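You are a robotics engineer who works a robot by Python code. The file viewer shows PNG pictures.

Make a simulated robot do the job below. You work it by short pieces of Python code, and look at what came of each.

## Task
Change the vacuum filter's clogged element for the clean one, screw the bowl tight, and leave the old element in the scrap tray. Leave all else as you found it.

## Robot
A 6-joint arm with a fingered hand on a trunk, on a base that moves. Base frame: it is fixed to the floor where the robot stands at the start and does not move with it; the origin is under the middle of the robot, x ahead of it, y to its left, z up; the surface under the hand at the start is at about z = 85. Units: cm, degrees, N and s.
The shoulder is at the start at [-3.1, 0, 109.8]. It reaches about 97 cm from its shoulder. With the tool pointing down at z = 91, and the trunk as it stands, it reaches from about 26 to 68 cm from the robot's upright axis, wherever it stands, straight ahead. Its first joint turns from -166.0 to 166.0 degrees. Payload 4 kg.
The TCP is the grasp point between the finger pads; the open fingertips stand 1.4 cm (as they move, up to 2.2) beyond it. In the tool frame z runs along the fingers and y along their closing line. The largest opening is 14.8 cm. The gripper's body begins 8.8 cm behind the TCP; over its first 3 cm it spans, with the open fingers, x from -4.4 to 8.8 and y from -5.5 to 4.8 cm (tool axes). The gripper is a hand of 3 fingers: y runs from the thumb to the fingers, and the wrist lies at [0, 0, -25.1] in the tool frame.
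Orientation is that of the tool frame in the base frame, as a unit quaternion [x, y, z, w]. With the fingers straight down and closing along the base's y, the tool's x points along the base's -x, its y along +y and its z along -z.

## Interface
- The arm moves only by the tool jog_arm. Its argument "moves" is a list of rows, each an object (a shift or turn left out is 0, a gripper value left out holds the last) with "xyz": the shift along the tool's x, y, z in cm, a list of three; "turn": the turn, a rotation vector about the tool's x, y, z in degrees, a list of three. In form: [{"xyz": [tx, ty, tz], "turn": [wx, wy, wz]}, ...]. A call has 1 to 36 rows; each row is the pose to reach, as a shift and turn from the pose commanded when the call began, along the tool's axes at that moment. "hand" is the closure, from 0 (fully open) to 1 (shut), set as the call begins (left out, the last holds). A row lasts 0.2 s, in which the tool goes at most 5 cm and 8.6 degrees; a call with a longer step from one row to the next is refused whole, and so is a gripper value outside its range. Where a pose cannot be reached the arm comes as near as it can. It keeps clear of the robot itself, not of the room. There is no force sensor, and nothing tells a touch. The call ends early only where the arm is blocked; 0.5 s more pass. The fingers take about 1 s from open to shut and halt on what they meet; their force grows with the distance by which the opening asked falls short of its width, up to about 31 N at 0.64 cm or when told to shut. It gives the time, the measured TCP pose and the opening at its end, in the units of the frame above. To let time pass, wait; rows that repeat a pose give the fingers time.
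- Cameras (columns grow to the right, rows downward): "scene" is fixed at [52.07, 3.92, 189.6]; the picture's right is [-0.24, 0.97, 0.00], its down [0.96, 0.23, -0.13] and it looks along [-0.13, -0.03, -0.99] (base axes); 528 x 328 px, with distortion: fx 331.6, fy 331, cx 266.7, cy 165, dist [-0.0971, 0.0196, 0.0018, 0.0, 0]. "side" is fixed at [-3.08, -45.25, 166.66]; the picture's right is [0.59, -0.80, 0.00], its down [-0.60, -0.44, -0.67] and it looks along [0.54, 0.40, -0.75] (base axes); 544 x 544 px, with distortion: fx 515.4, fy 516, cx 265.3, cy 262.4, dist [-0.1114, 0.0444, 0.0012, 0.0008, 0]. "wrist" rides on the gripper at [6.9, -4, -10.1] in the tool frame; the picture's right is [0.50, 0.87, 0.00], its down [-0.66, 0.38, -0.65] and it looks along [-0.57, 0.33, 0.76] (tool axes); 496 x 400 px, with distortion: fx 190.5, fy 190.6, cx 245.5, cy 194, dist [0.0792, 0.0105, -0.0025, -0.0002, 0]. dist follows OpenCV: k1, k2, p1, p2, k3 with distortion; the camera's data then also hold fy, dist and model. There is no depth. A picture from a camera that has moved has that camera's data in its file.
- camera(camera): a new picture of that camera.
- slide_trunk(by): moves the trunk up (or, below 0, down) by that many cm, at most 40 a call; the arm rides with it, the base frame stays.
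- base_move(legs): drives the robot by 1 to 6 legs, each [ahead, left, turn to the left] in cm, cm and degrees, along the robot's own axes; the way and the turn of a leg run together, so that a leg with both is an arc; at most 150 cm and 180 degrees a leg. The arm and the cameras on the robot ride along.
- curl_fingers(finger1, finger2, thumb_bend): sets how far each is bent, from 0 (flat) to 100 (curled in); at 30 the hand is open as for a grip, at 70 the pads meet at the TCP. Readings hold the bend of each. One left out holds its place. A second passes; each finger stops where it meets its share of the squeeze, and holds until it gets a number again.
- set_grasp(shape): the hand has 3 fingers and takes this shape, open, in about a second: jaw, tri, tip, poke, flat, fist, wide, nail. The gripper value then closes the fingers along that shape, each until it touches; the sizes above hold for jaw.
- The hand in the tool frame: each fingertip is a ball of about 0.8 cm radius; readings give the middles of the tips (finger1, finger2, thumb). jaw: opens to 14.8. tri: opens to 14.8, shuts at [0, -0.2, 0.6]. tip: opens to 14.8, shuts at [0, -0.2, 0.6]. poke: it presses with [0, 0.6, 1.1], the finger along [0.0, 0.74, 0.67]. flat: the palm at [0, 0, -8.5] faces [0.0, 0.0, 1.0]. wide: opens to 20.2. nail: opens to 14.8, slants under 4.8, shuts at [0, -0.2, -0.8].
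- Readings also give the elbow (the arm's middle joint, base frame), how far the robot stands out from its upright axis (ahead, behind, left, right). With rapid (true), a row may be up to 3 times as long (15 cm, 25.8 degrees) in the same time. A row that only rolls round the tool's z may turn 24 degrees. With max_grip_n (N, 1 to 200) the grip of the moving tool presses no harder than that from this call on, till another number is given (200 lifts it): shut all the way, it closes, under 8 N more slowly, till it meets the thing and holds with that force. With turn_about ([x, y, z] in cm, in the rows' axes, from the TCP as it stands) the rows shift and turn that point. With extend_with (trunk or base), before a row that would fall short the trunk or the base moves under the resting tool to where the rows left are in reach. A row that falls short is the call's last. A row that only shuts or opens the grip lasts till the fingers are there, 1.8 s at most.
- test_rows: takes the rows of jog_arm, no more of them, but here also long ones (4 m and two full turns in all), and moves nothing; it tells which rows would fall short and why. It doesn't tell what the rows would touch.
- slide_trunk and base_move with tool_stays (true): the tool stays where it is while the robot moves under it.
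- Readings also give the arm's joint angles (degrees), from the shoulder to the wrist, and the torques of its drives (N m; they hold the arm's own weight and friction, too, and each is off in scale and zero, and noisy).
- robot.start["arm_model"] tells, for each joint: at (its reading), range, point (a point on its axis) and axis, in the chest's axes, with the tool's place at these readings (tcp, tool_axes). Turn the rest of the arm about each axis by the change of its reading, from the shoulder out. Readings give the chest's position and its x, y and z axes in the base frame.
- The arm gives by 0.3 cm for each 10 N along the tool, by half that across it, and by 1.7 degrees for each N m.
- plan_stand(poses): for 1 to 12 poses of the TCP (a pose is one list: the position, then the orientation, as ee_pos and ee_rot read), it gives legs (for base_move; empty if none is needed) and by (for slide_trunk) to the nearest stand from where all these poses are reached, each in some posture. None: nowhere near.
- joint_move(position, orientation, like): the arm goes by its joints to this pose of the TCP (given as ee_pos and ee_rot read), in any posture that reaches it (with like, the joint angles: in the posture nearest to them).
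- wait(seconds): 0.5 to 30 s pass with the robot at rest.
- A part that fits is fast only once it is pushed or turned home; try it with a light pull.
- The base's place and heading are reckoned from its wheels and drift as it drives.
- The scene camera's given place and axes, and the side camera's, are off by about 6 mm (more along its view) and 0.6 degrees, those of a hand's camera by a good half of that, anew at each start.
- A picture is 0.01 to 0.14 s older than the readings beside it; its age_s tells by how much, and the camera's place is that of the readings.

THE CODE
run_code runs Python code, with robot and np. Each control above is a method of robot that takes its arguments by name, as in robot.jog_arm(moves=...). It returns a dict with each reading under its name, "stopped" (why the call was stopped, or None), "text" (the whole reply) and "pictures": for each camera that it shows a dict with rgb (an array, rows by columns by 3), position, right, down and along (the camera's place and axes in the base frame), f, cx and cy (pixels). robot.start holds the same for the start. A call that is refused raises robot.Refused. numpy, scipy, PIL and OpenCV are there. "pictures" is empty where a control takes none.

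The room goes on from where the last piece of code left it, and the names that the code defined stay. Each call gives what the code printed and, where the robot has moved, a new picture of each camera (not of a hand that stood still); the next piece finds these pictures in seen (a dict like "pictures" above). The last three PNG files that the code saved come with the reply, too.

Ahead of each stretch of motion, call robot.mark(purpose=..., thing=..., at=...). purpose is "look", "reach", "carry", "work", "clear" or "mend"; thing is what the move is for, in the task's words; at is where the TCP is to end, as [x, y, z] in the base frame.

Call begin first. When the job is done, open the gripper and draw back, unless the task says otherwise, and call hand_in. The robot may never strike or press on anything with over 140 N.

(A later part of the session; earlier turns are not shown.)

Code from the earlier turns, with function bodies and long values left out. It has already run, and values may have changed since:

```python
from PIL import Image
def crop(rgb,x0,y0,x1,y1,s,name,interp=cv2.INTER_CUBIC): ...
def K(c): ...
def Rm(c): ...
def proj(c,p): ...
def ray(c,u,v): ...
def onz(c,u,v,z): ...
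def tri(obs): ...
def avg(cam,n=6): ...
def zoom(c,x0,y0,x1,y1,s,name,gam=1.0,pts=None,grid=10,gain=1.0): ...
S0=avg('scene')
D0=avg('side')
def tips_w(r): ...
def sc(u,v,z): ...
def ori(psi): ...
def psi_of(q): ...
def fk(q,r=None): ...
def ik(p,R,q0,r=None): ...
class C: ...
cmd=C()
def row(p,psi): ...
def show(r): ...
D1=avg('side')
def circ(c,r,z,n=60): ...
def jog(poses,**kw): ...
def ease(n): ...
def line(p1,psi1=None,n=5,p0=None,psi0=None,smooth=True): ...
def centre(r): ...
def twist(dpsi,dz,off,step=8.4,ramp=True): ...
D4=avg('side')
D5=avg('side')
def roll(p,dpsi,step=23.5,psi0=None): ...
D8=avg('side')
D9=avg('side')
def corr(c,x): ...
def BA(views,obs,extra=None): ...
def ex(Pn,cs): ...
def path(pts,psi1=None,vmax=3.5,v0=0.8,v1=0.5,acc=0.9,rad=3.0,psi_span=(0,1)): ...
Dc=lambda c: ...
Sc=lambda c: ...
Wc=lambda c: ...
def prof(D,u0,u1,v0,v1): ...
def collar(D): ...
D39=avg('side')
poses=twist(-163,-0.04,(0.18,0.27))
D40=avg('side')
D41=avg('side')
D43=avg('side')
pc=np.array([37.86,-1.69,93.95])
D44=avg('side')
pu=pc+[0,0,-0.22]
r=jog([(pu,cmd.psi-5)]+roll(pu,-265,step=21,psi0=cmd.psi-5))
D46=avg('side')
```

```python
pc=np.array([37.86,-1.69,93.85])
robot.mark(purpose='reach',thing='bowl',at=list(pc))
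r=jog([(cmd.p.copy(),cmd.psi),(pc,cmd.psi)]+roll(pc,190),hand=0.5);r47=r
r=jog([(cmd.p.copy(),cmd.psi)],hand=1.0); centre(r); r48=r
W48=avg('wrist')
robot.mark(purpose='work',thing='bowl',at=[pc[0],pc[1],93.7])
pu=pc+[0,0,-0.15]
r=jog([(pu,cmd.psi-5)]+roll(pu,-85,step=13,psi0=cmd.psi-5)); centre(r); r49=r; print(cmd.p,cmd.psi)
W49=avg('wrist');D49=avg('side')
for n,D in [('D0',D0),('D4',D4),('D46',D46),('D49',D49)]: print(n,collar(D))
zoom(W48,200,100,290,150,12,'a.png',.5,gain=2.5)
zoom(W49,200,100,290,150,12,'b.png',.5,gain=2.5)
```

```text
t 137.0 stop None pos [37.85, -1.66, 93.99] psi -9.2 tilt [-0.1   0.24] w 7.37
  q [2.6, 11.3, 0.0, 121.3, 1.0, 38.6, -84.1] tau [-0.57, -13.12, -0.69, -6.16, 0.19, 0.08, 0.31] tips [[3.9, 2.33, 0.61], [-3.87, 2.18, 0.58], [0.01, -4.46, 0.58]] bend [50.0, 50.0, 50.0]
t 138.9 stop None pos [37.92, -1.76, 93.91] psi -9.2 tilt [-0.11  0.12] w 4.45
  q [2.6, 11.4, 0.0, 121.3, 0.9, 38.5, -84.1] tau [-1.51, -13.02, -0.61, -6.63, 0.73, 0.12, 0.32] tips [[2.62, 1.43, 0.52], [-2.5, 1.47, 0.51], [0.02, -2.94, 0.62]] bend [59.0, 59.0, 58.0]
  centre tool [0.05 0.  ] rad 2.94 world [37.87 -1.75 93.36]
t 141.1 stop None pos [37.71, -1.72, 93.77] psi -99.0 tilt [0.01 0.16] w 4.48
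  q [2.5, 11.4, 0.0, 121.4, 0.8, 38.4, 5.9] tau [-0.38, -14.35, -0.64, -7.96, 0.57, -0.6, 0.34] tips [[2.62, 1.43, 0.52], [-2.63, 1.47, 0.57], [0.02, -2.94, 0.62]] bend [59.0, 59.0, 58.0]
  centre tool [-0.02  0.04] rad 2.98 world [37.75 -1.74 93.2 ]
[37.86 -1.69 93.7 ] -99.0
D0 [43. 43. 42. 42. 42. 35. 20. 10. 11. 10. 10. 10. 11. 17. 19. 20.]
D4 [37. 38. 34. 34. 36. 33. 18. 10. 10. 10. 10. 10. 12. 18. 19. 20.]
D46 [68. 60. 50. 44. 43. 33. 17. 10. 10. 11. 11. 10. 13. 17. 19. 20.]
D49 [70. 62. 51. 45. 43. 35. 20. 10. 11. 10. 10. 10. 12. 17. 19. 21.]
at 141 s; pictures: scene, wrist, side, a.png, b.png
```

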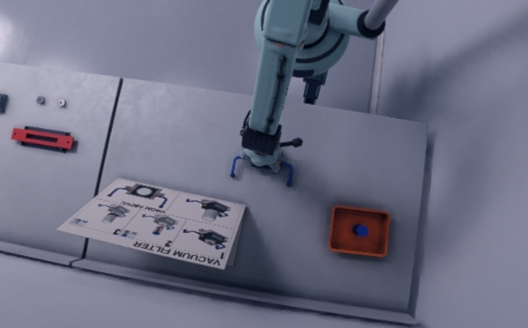

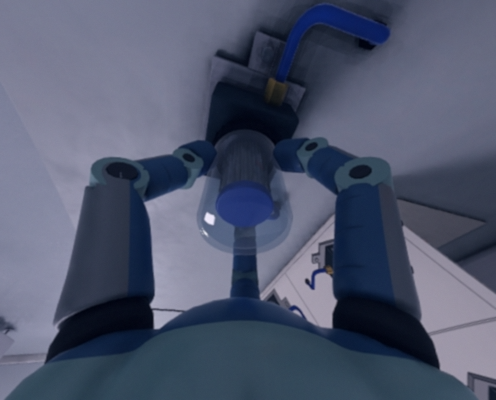

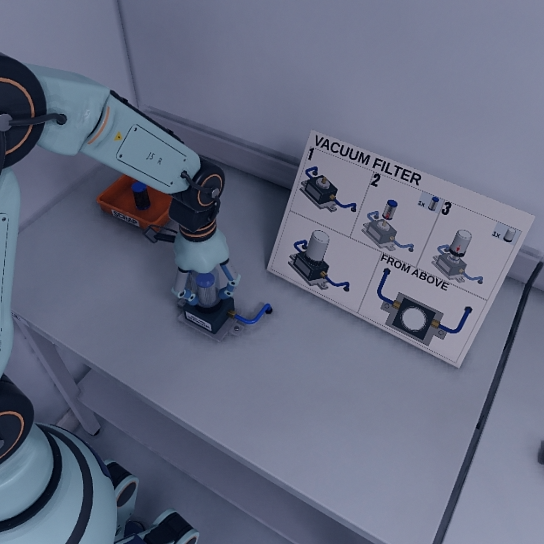

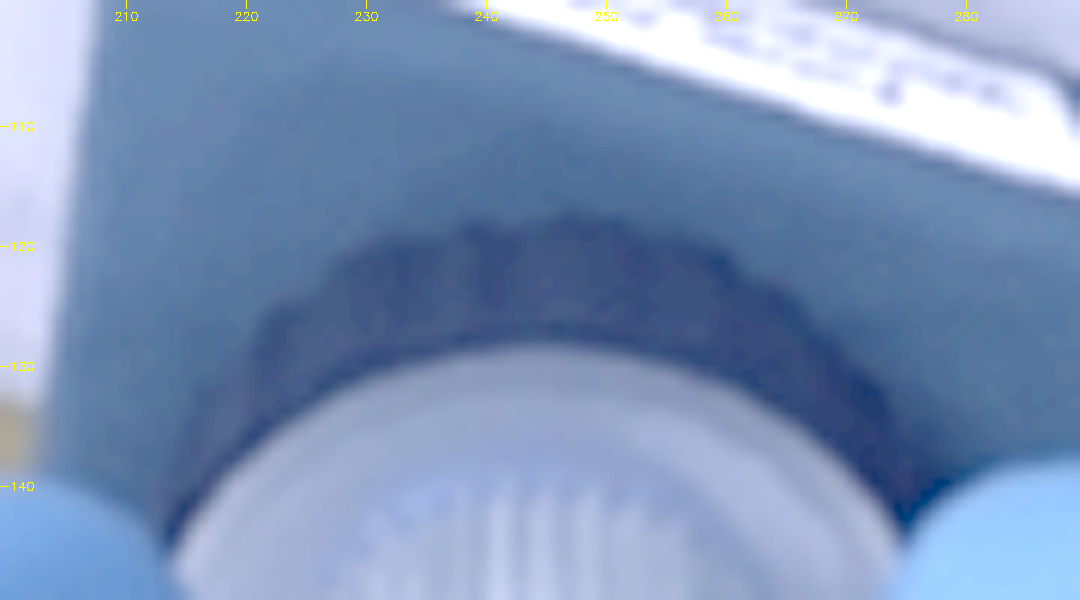

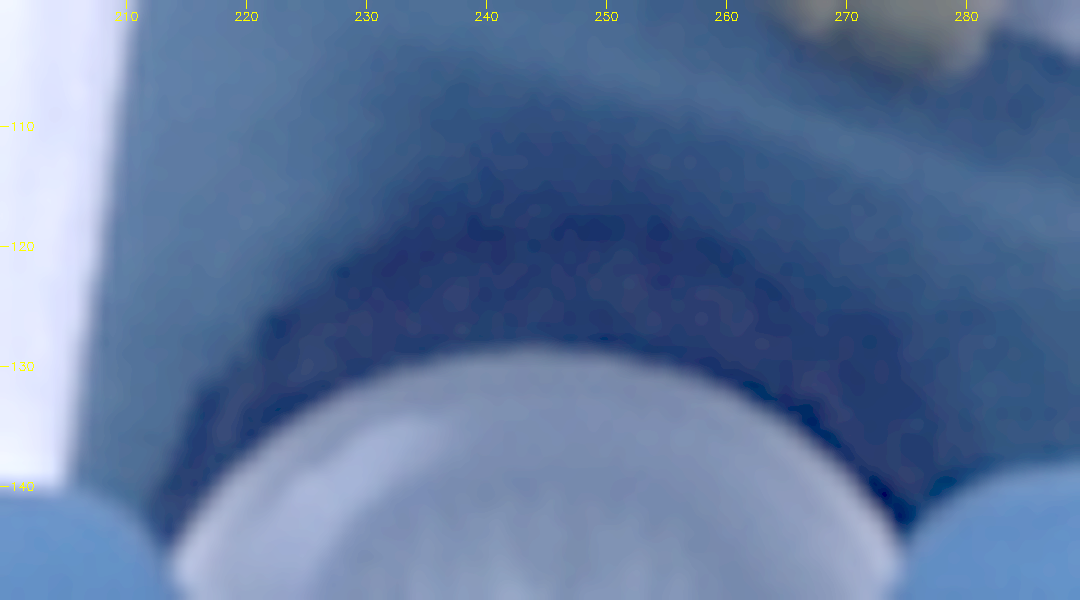

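```python
tot=1016
for k in range(6):
    r=jog([(cmd.p.copy(),cmd.psi-8*i) for i in (1,2,3)]);tot+=24
    print('total',tot,'tau7',r['joint torques'][6],'lag',round((psi_of(r['ee_rot'])-cmd.psi+180)%360-180,1))
    if r['stopped'] or abs(r['joint torques'][6]-0.31)>0.15: break
r50=r;W50=avg('wrist');D50=avg('side')
for n,D in [('D0',D0),('D49',D49),('D50',D50)]: print(n,collar(D))
zoom(W50,200,100,290,150,12,'b.png',.5,gain=2.5)
```

```text
t 142.0 stop None pos [37.73, -1.71, 93.75] psi -123.0 tilt [-0.21  0.15] w 4.48
  q [2.6, 11.6, 0.0, 121.1, 0.9, 38.7, 29.8] tau [0.63, -13.2, -0.85, -8.31, 0.14, -0.78, 0.36] tips [[2.62, 1.43, 0.52], [-2.63, 1.47, 0.57], [0.02, -2.94, 0.62]] bend [59.0, 59.0, 58.0]
total 1040 tau7 0.36 lag -0.0
t 142.9 stop None pos [37.71, -1.69, 93.74] psi -147.0 tilt [-0.11 -0.03] w 4.48
  q [2.4, 11.6, 0.0, 121.2, 0.5, 38.6, 54.3] tau [-0.25, -13.24, -0.48, -7.82, 0.73, -0.61, 0.53] tips [[2.59, 1.41, 0.54], [-2.51, 1.55, 0.54], [0.02, -2.94, 0.62]] bend [59.0, 59.0, 58.0]
total 1064 tau7 0.53 lag -0.0
D0 [43. 43. 42. 42. 42. 35. 20. 10. 11. 10. 10. 10. 11. 17. 19. 20.]
D49 [70. 62. 51. 45. 43. 35. 20. 10. 11. 10. 10. 10. 12. 17. 19. 21.]
D50 [71. 60. 53. 54. 59. 66. 86. 85. 57. 10.  9. 10. 12. 17. 19. 21.]
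at 143 s; pictures: scene, wrist, side, b.png
```

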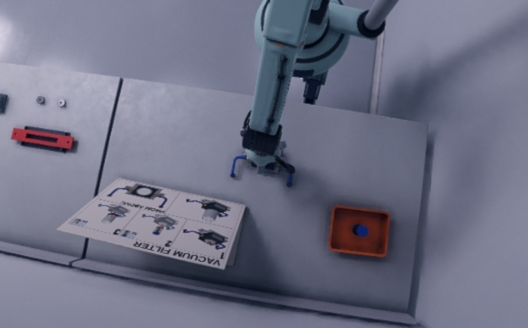

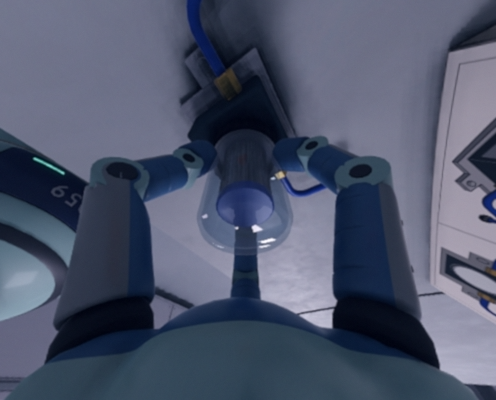

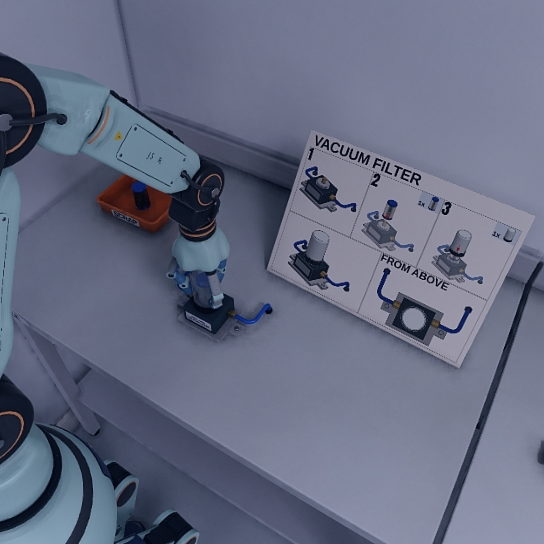

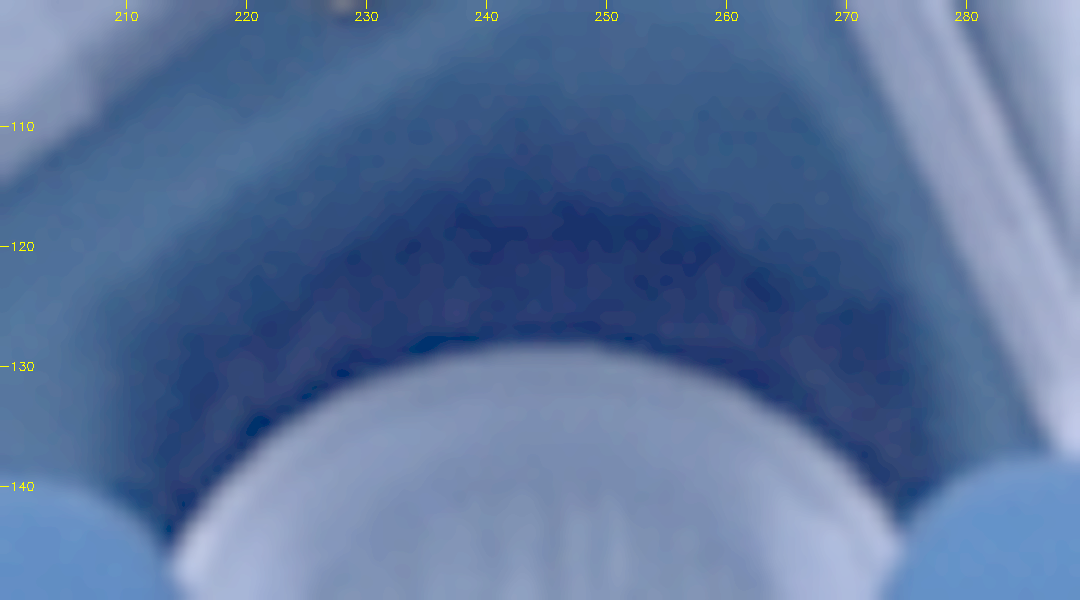

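```python
prev=0.53
for k in range(4):
    r=jog([(cmd.p.copy(),cmd.psi-6*i) for i in (1,2)]);tot+=12
    t7=r['joint torques'][6]
    print('total',tot,'tau7',t7,'lag',round((psi_of(r['ee_rot'])-cmd.psi+180)%360-180,1))
    if r['stopped'] or t7-0.31>0.9 or t7<prev+0.03: break
    prev=t7
r51=r;W51=avg('wrist',12);D51=avg('side')
for n,D in [('D0',D0),('D49',D49),('D51',D51)]: print(n,collar(D))
zoom(W51,200,100,290,150,12,'b.png',.5,gain=2.5)
```

```text
t 143.6 stop None pos [37.69, -1.72, 93.75] psi -158.5 tilt [0.18 0.27] w 4.48
  q [2.7, 11.4, 0.0, 121.5, 1.1, 38.2, 65.0] tau [0.93, -13.95, -0.72, -8.96, 0.45, -0.77, 0.67] tips [[2.62, 1.46, 0.48], [-2.45, 1.59, 0.55], [0.02, -2.94, 0.62]] bend [59.0, 59.0, 58.0]
total 1076 tau7 0.67 lag 0.5
t 144.4 stop None pos [37.55, -1.66, 93.76] psi -169.8 tilt [-0.24  0.09] w 4.45
  q [2.5, 11.4, 0.0, 121.6, 0.7, 38.5, 76.8] tau [0.69, -14.61, -0.72, -10.17, 0.94, -1.57, 1.16] tips [[2.98, 1.13, 0.54], [-2.12, 1.76, 0.55], [0.02, -2.94, 0.62]] bend [58.0, 60.0, 58.0]
total 1088 tau7 1.16 lag 1.2
t 145.3 stop None pos [37.91, -1.52, 93.73] psi 178.5 tilt [0. 0.] w 4.39
  q [2.3, 11.4, 0.0, 121.3, 0.5, 38.3, 88.9] tau [1.0, -13.14, -0.52, -6.37, 0.89, 0.59, 1.24] tips [[2.83, 0.72, 0.48], [-2.14, 2.24, 0.52], [0.02, -2.94, 0.62]] bend [60.0, 59.0, 58.0]
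total 1100 tau7 1.24 lag 1.5
D0 [43. 43. 42. 42. 42. 35. 20. 10. 11. 10. 10. 10. 11. 17. 19. 20.]
D49 [70. 62. 51. 45. 43. 35. 20. 10. 11. 10. 10. 10. 12. 17. 19. 21.]
D51 [68. 57. 48. 47. 46. 42. 28. 15.  9. 10. 10. 10. 11. 17. 20. 21.]
at 145 s; pictures: scene, wrist, side, b.png
```

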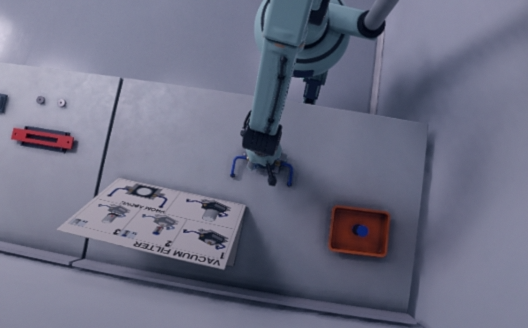

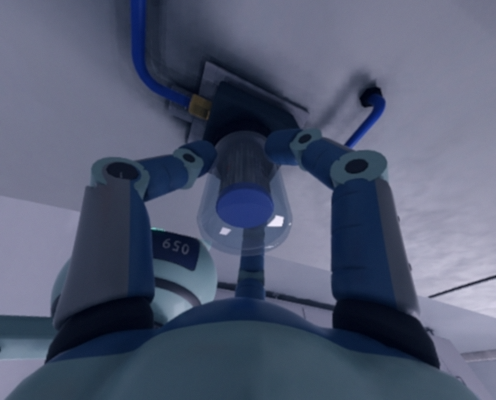

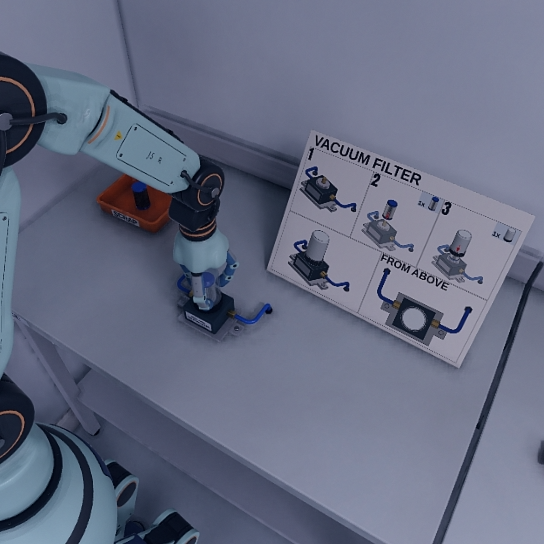

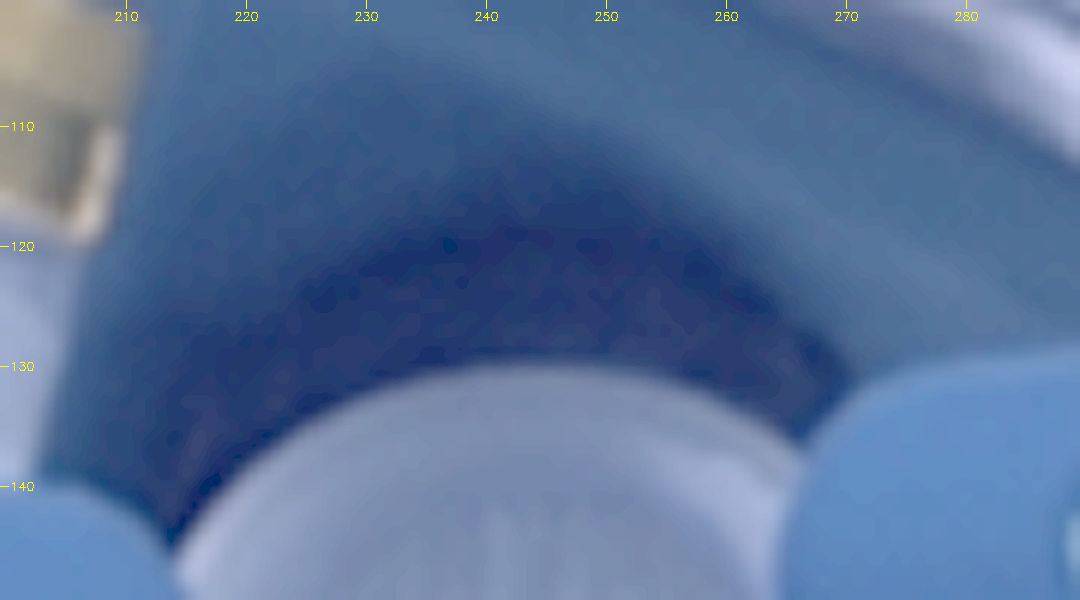

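```python
robot.mark(purpose='clear',thing='bowl',at=[34,-12,111])
r=jog([(cmd.p.copy(),cmd.psi)],hand=0.4);r52=r
assert r['grip_width']>7
ps=path([[cmd.p[0],cmd.p[1],106],[34,-12,111]],rad=[4.0],v0=0.8,v1=0.6,vmax=3.4,acc=0.9)
r=jog(ps,hand=0.0);r53=r
W53=avg('wrist');D53=avg('side',12);S53=avg('scene')
for n,D in [('D0',D0),('D1',D1),('D53',D53)]:
    g=D['rgb'].astype(float).mean(2)
    print(n,collar(D),(g[303:317,205:209].mean(1)/g[340:350,170:180].mean()*100).round(0))
zoom(D53,80,160,290,350,5,'a.png',.7)
zoom(W53,120,0,420,260,4,'b.png',.7)
Image.fromarray(np.vstack([S0['rgb'],S53['rgb']])).resize((1056,1312),Image.BICUBIC).save('c.png')
```

```text
t 147.1 stop None pos [37.9, -1.61, 93.82] psi 176.9 tilt [-0.   -0.11] w 8.87
  q [2.3, 11.5, 0.0, 121.4, 0.5, 38.1, 90.4] tau [-0.29, -12.8, -0.66, -6.25, 0.33, -0.02, 0.28] tips [[4.58, 2.6, 0.57], [-4.49, 2.71, 0.59], [0.0, -5.14, 0.62]] bend [46.0, 46.0, 46.0]
t 149.8 stop None pos [34.01, -12.02, 110.88] psi 177.0 tilt [ 0.11 -0.  ] w 14.69
  q [20.3, -5.1, 0.0, 111.3, 3.4, 65.4, 71.6] tau [0.37, -8.98, -0.78, -8.01, 0.24, 0.07, 0.29] tips [[7.09, 4.09, 0.64], [-7.15, 4.07, 0.57], [-0.02, -8.29, 0.64]] bend [30.0, 30.0, 30.0]
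D0 [43. 43. 42. 42. 42. 35. 20. 10. 11. 10. 10. 10. 11. 17. 19. 20.] [41. 45. 43. 38. 32.  7.  9.  9.  9.  8. 11. 18. 18. 20.]
D1 [44. 44. 43. 43. 42. 36. 20. 11. 11. 10. 11.  9. 11. 17. 19. 21.] [41. 45. 43. 39. 32.  8.  9. 10. 10.  9. 11. 18. 19. 20.]
D53 [100. 100.  96.  77.  53.  41.  41.  42.  42.  37.  37.  36.  35.  35.
  32.  29.] [60. 53. 41. 40. 32.  9.  9. 10. 10.  9. 10. 17. 19. 21.]
at 150 s; pictures: scene, wrist, side, a.png, b.png, c.png
```

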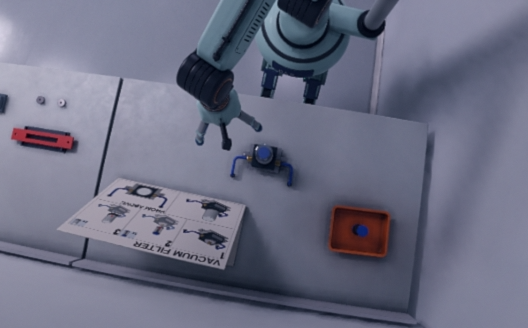

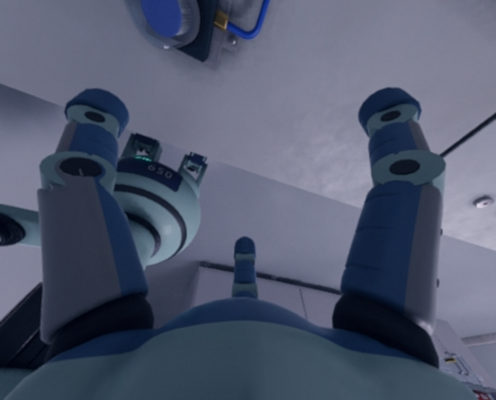

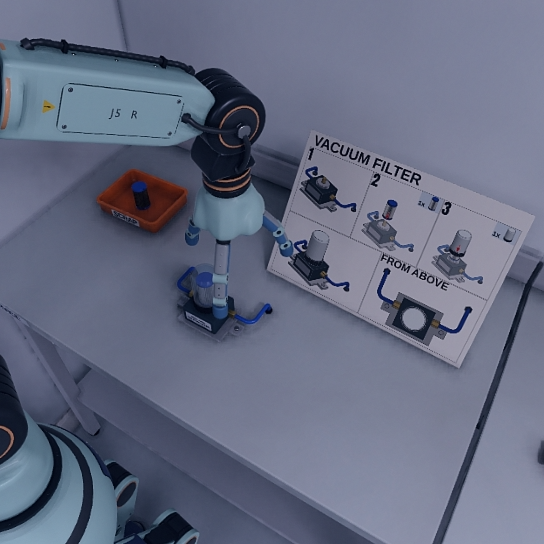

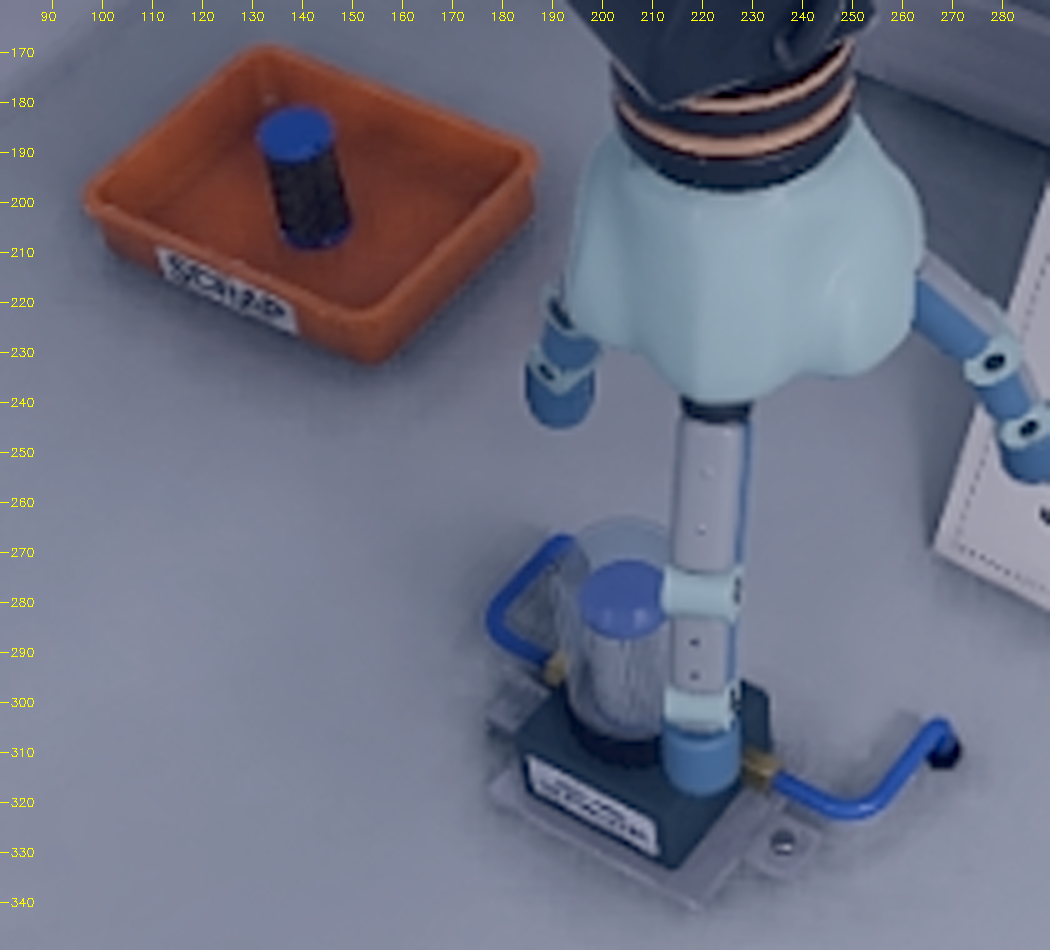

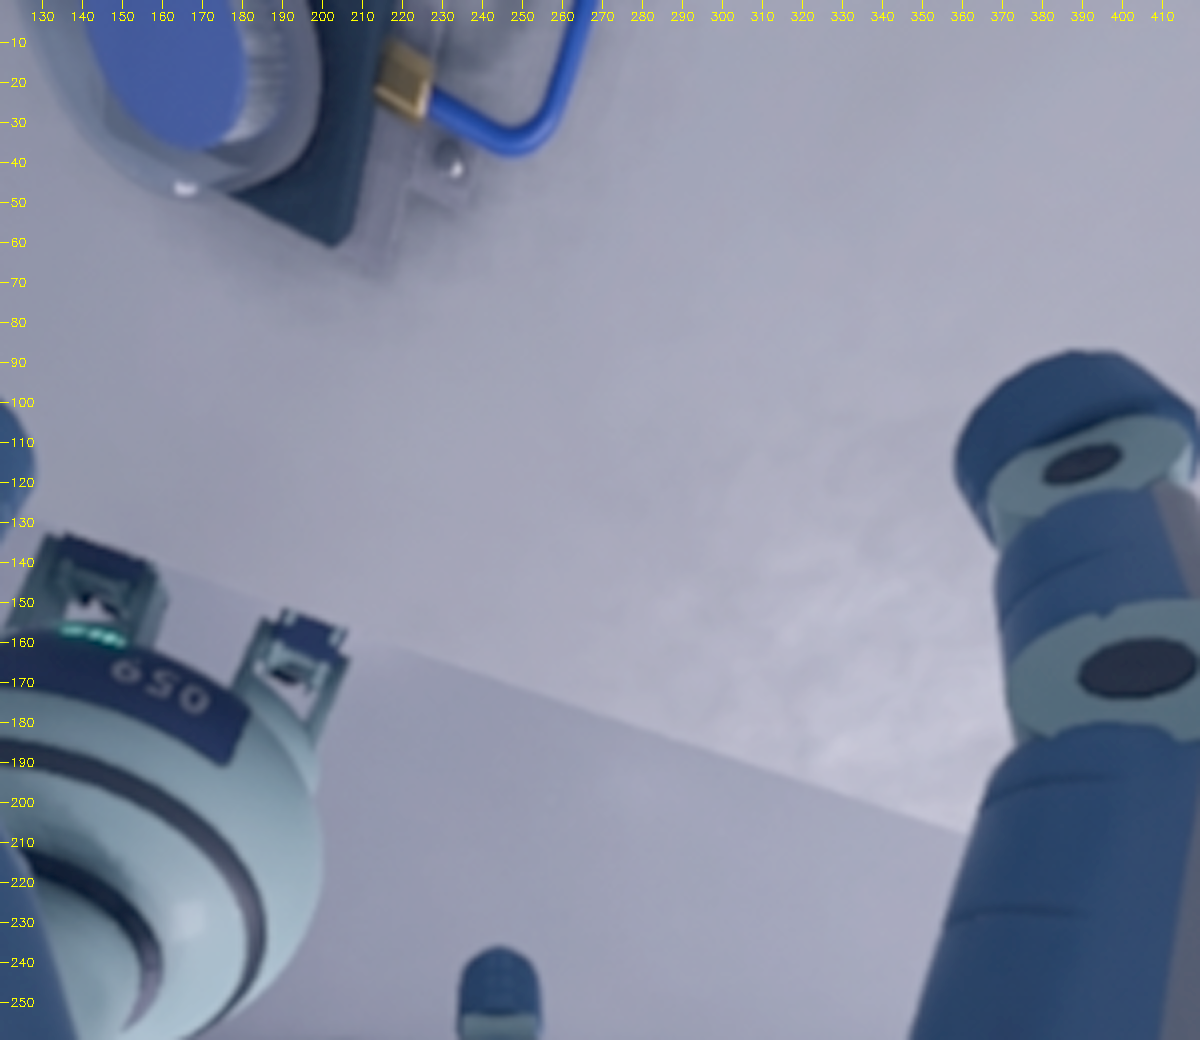

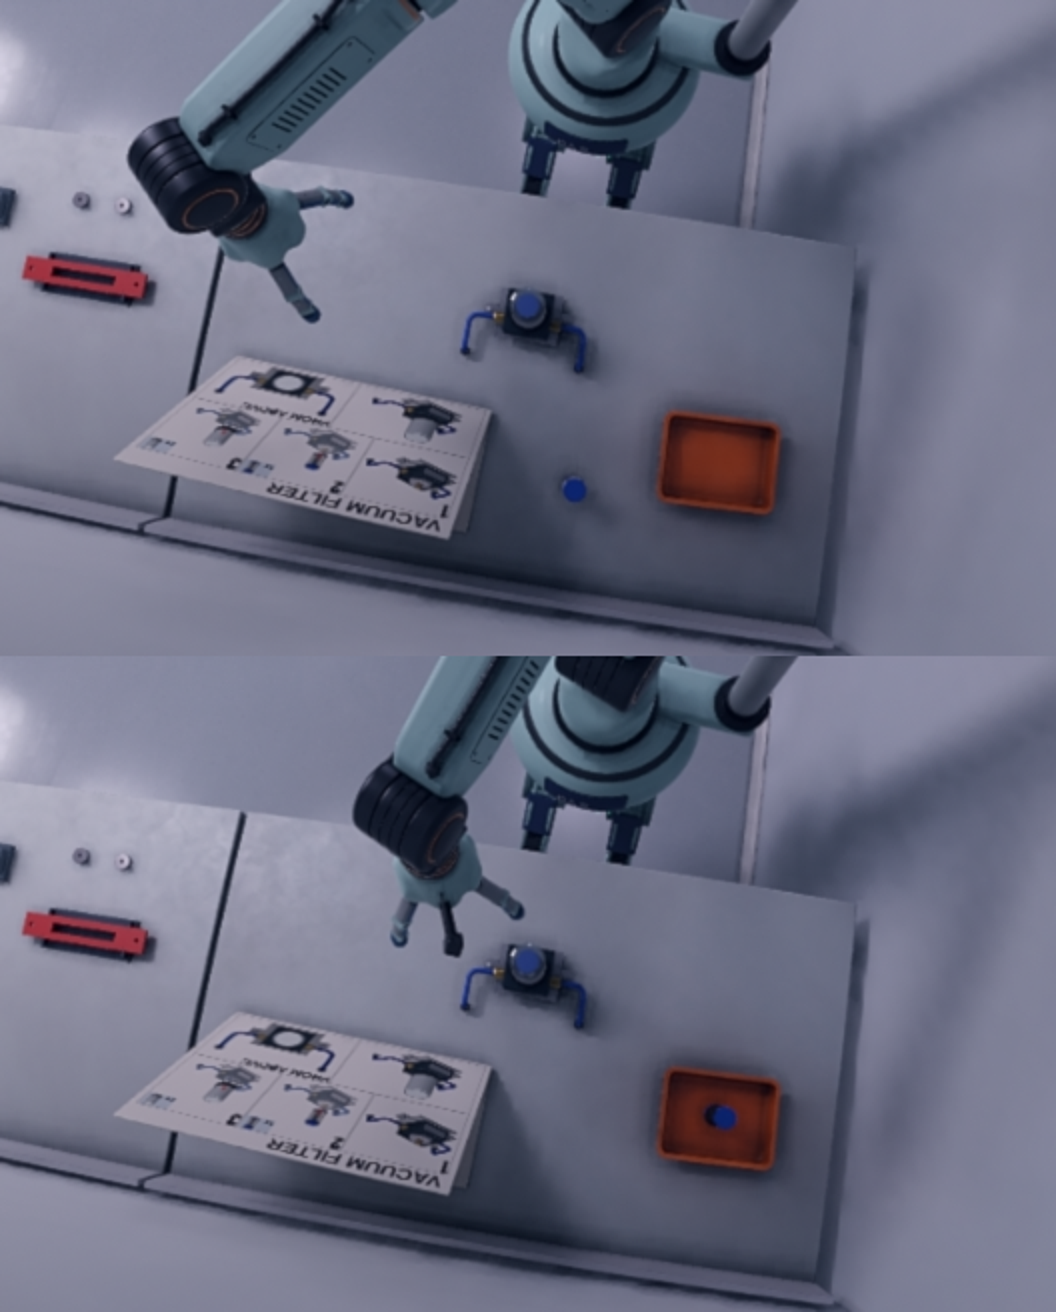

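Request:
hand_in()

```text
Handed in.
```

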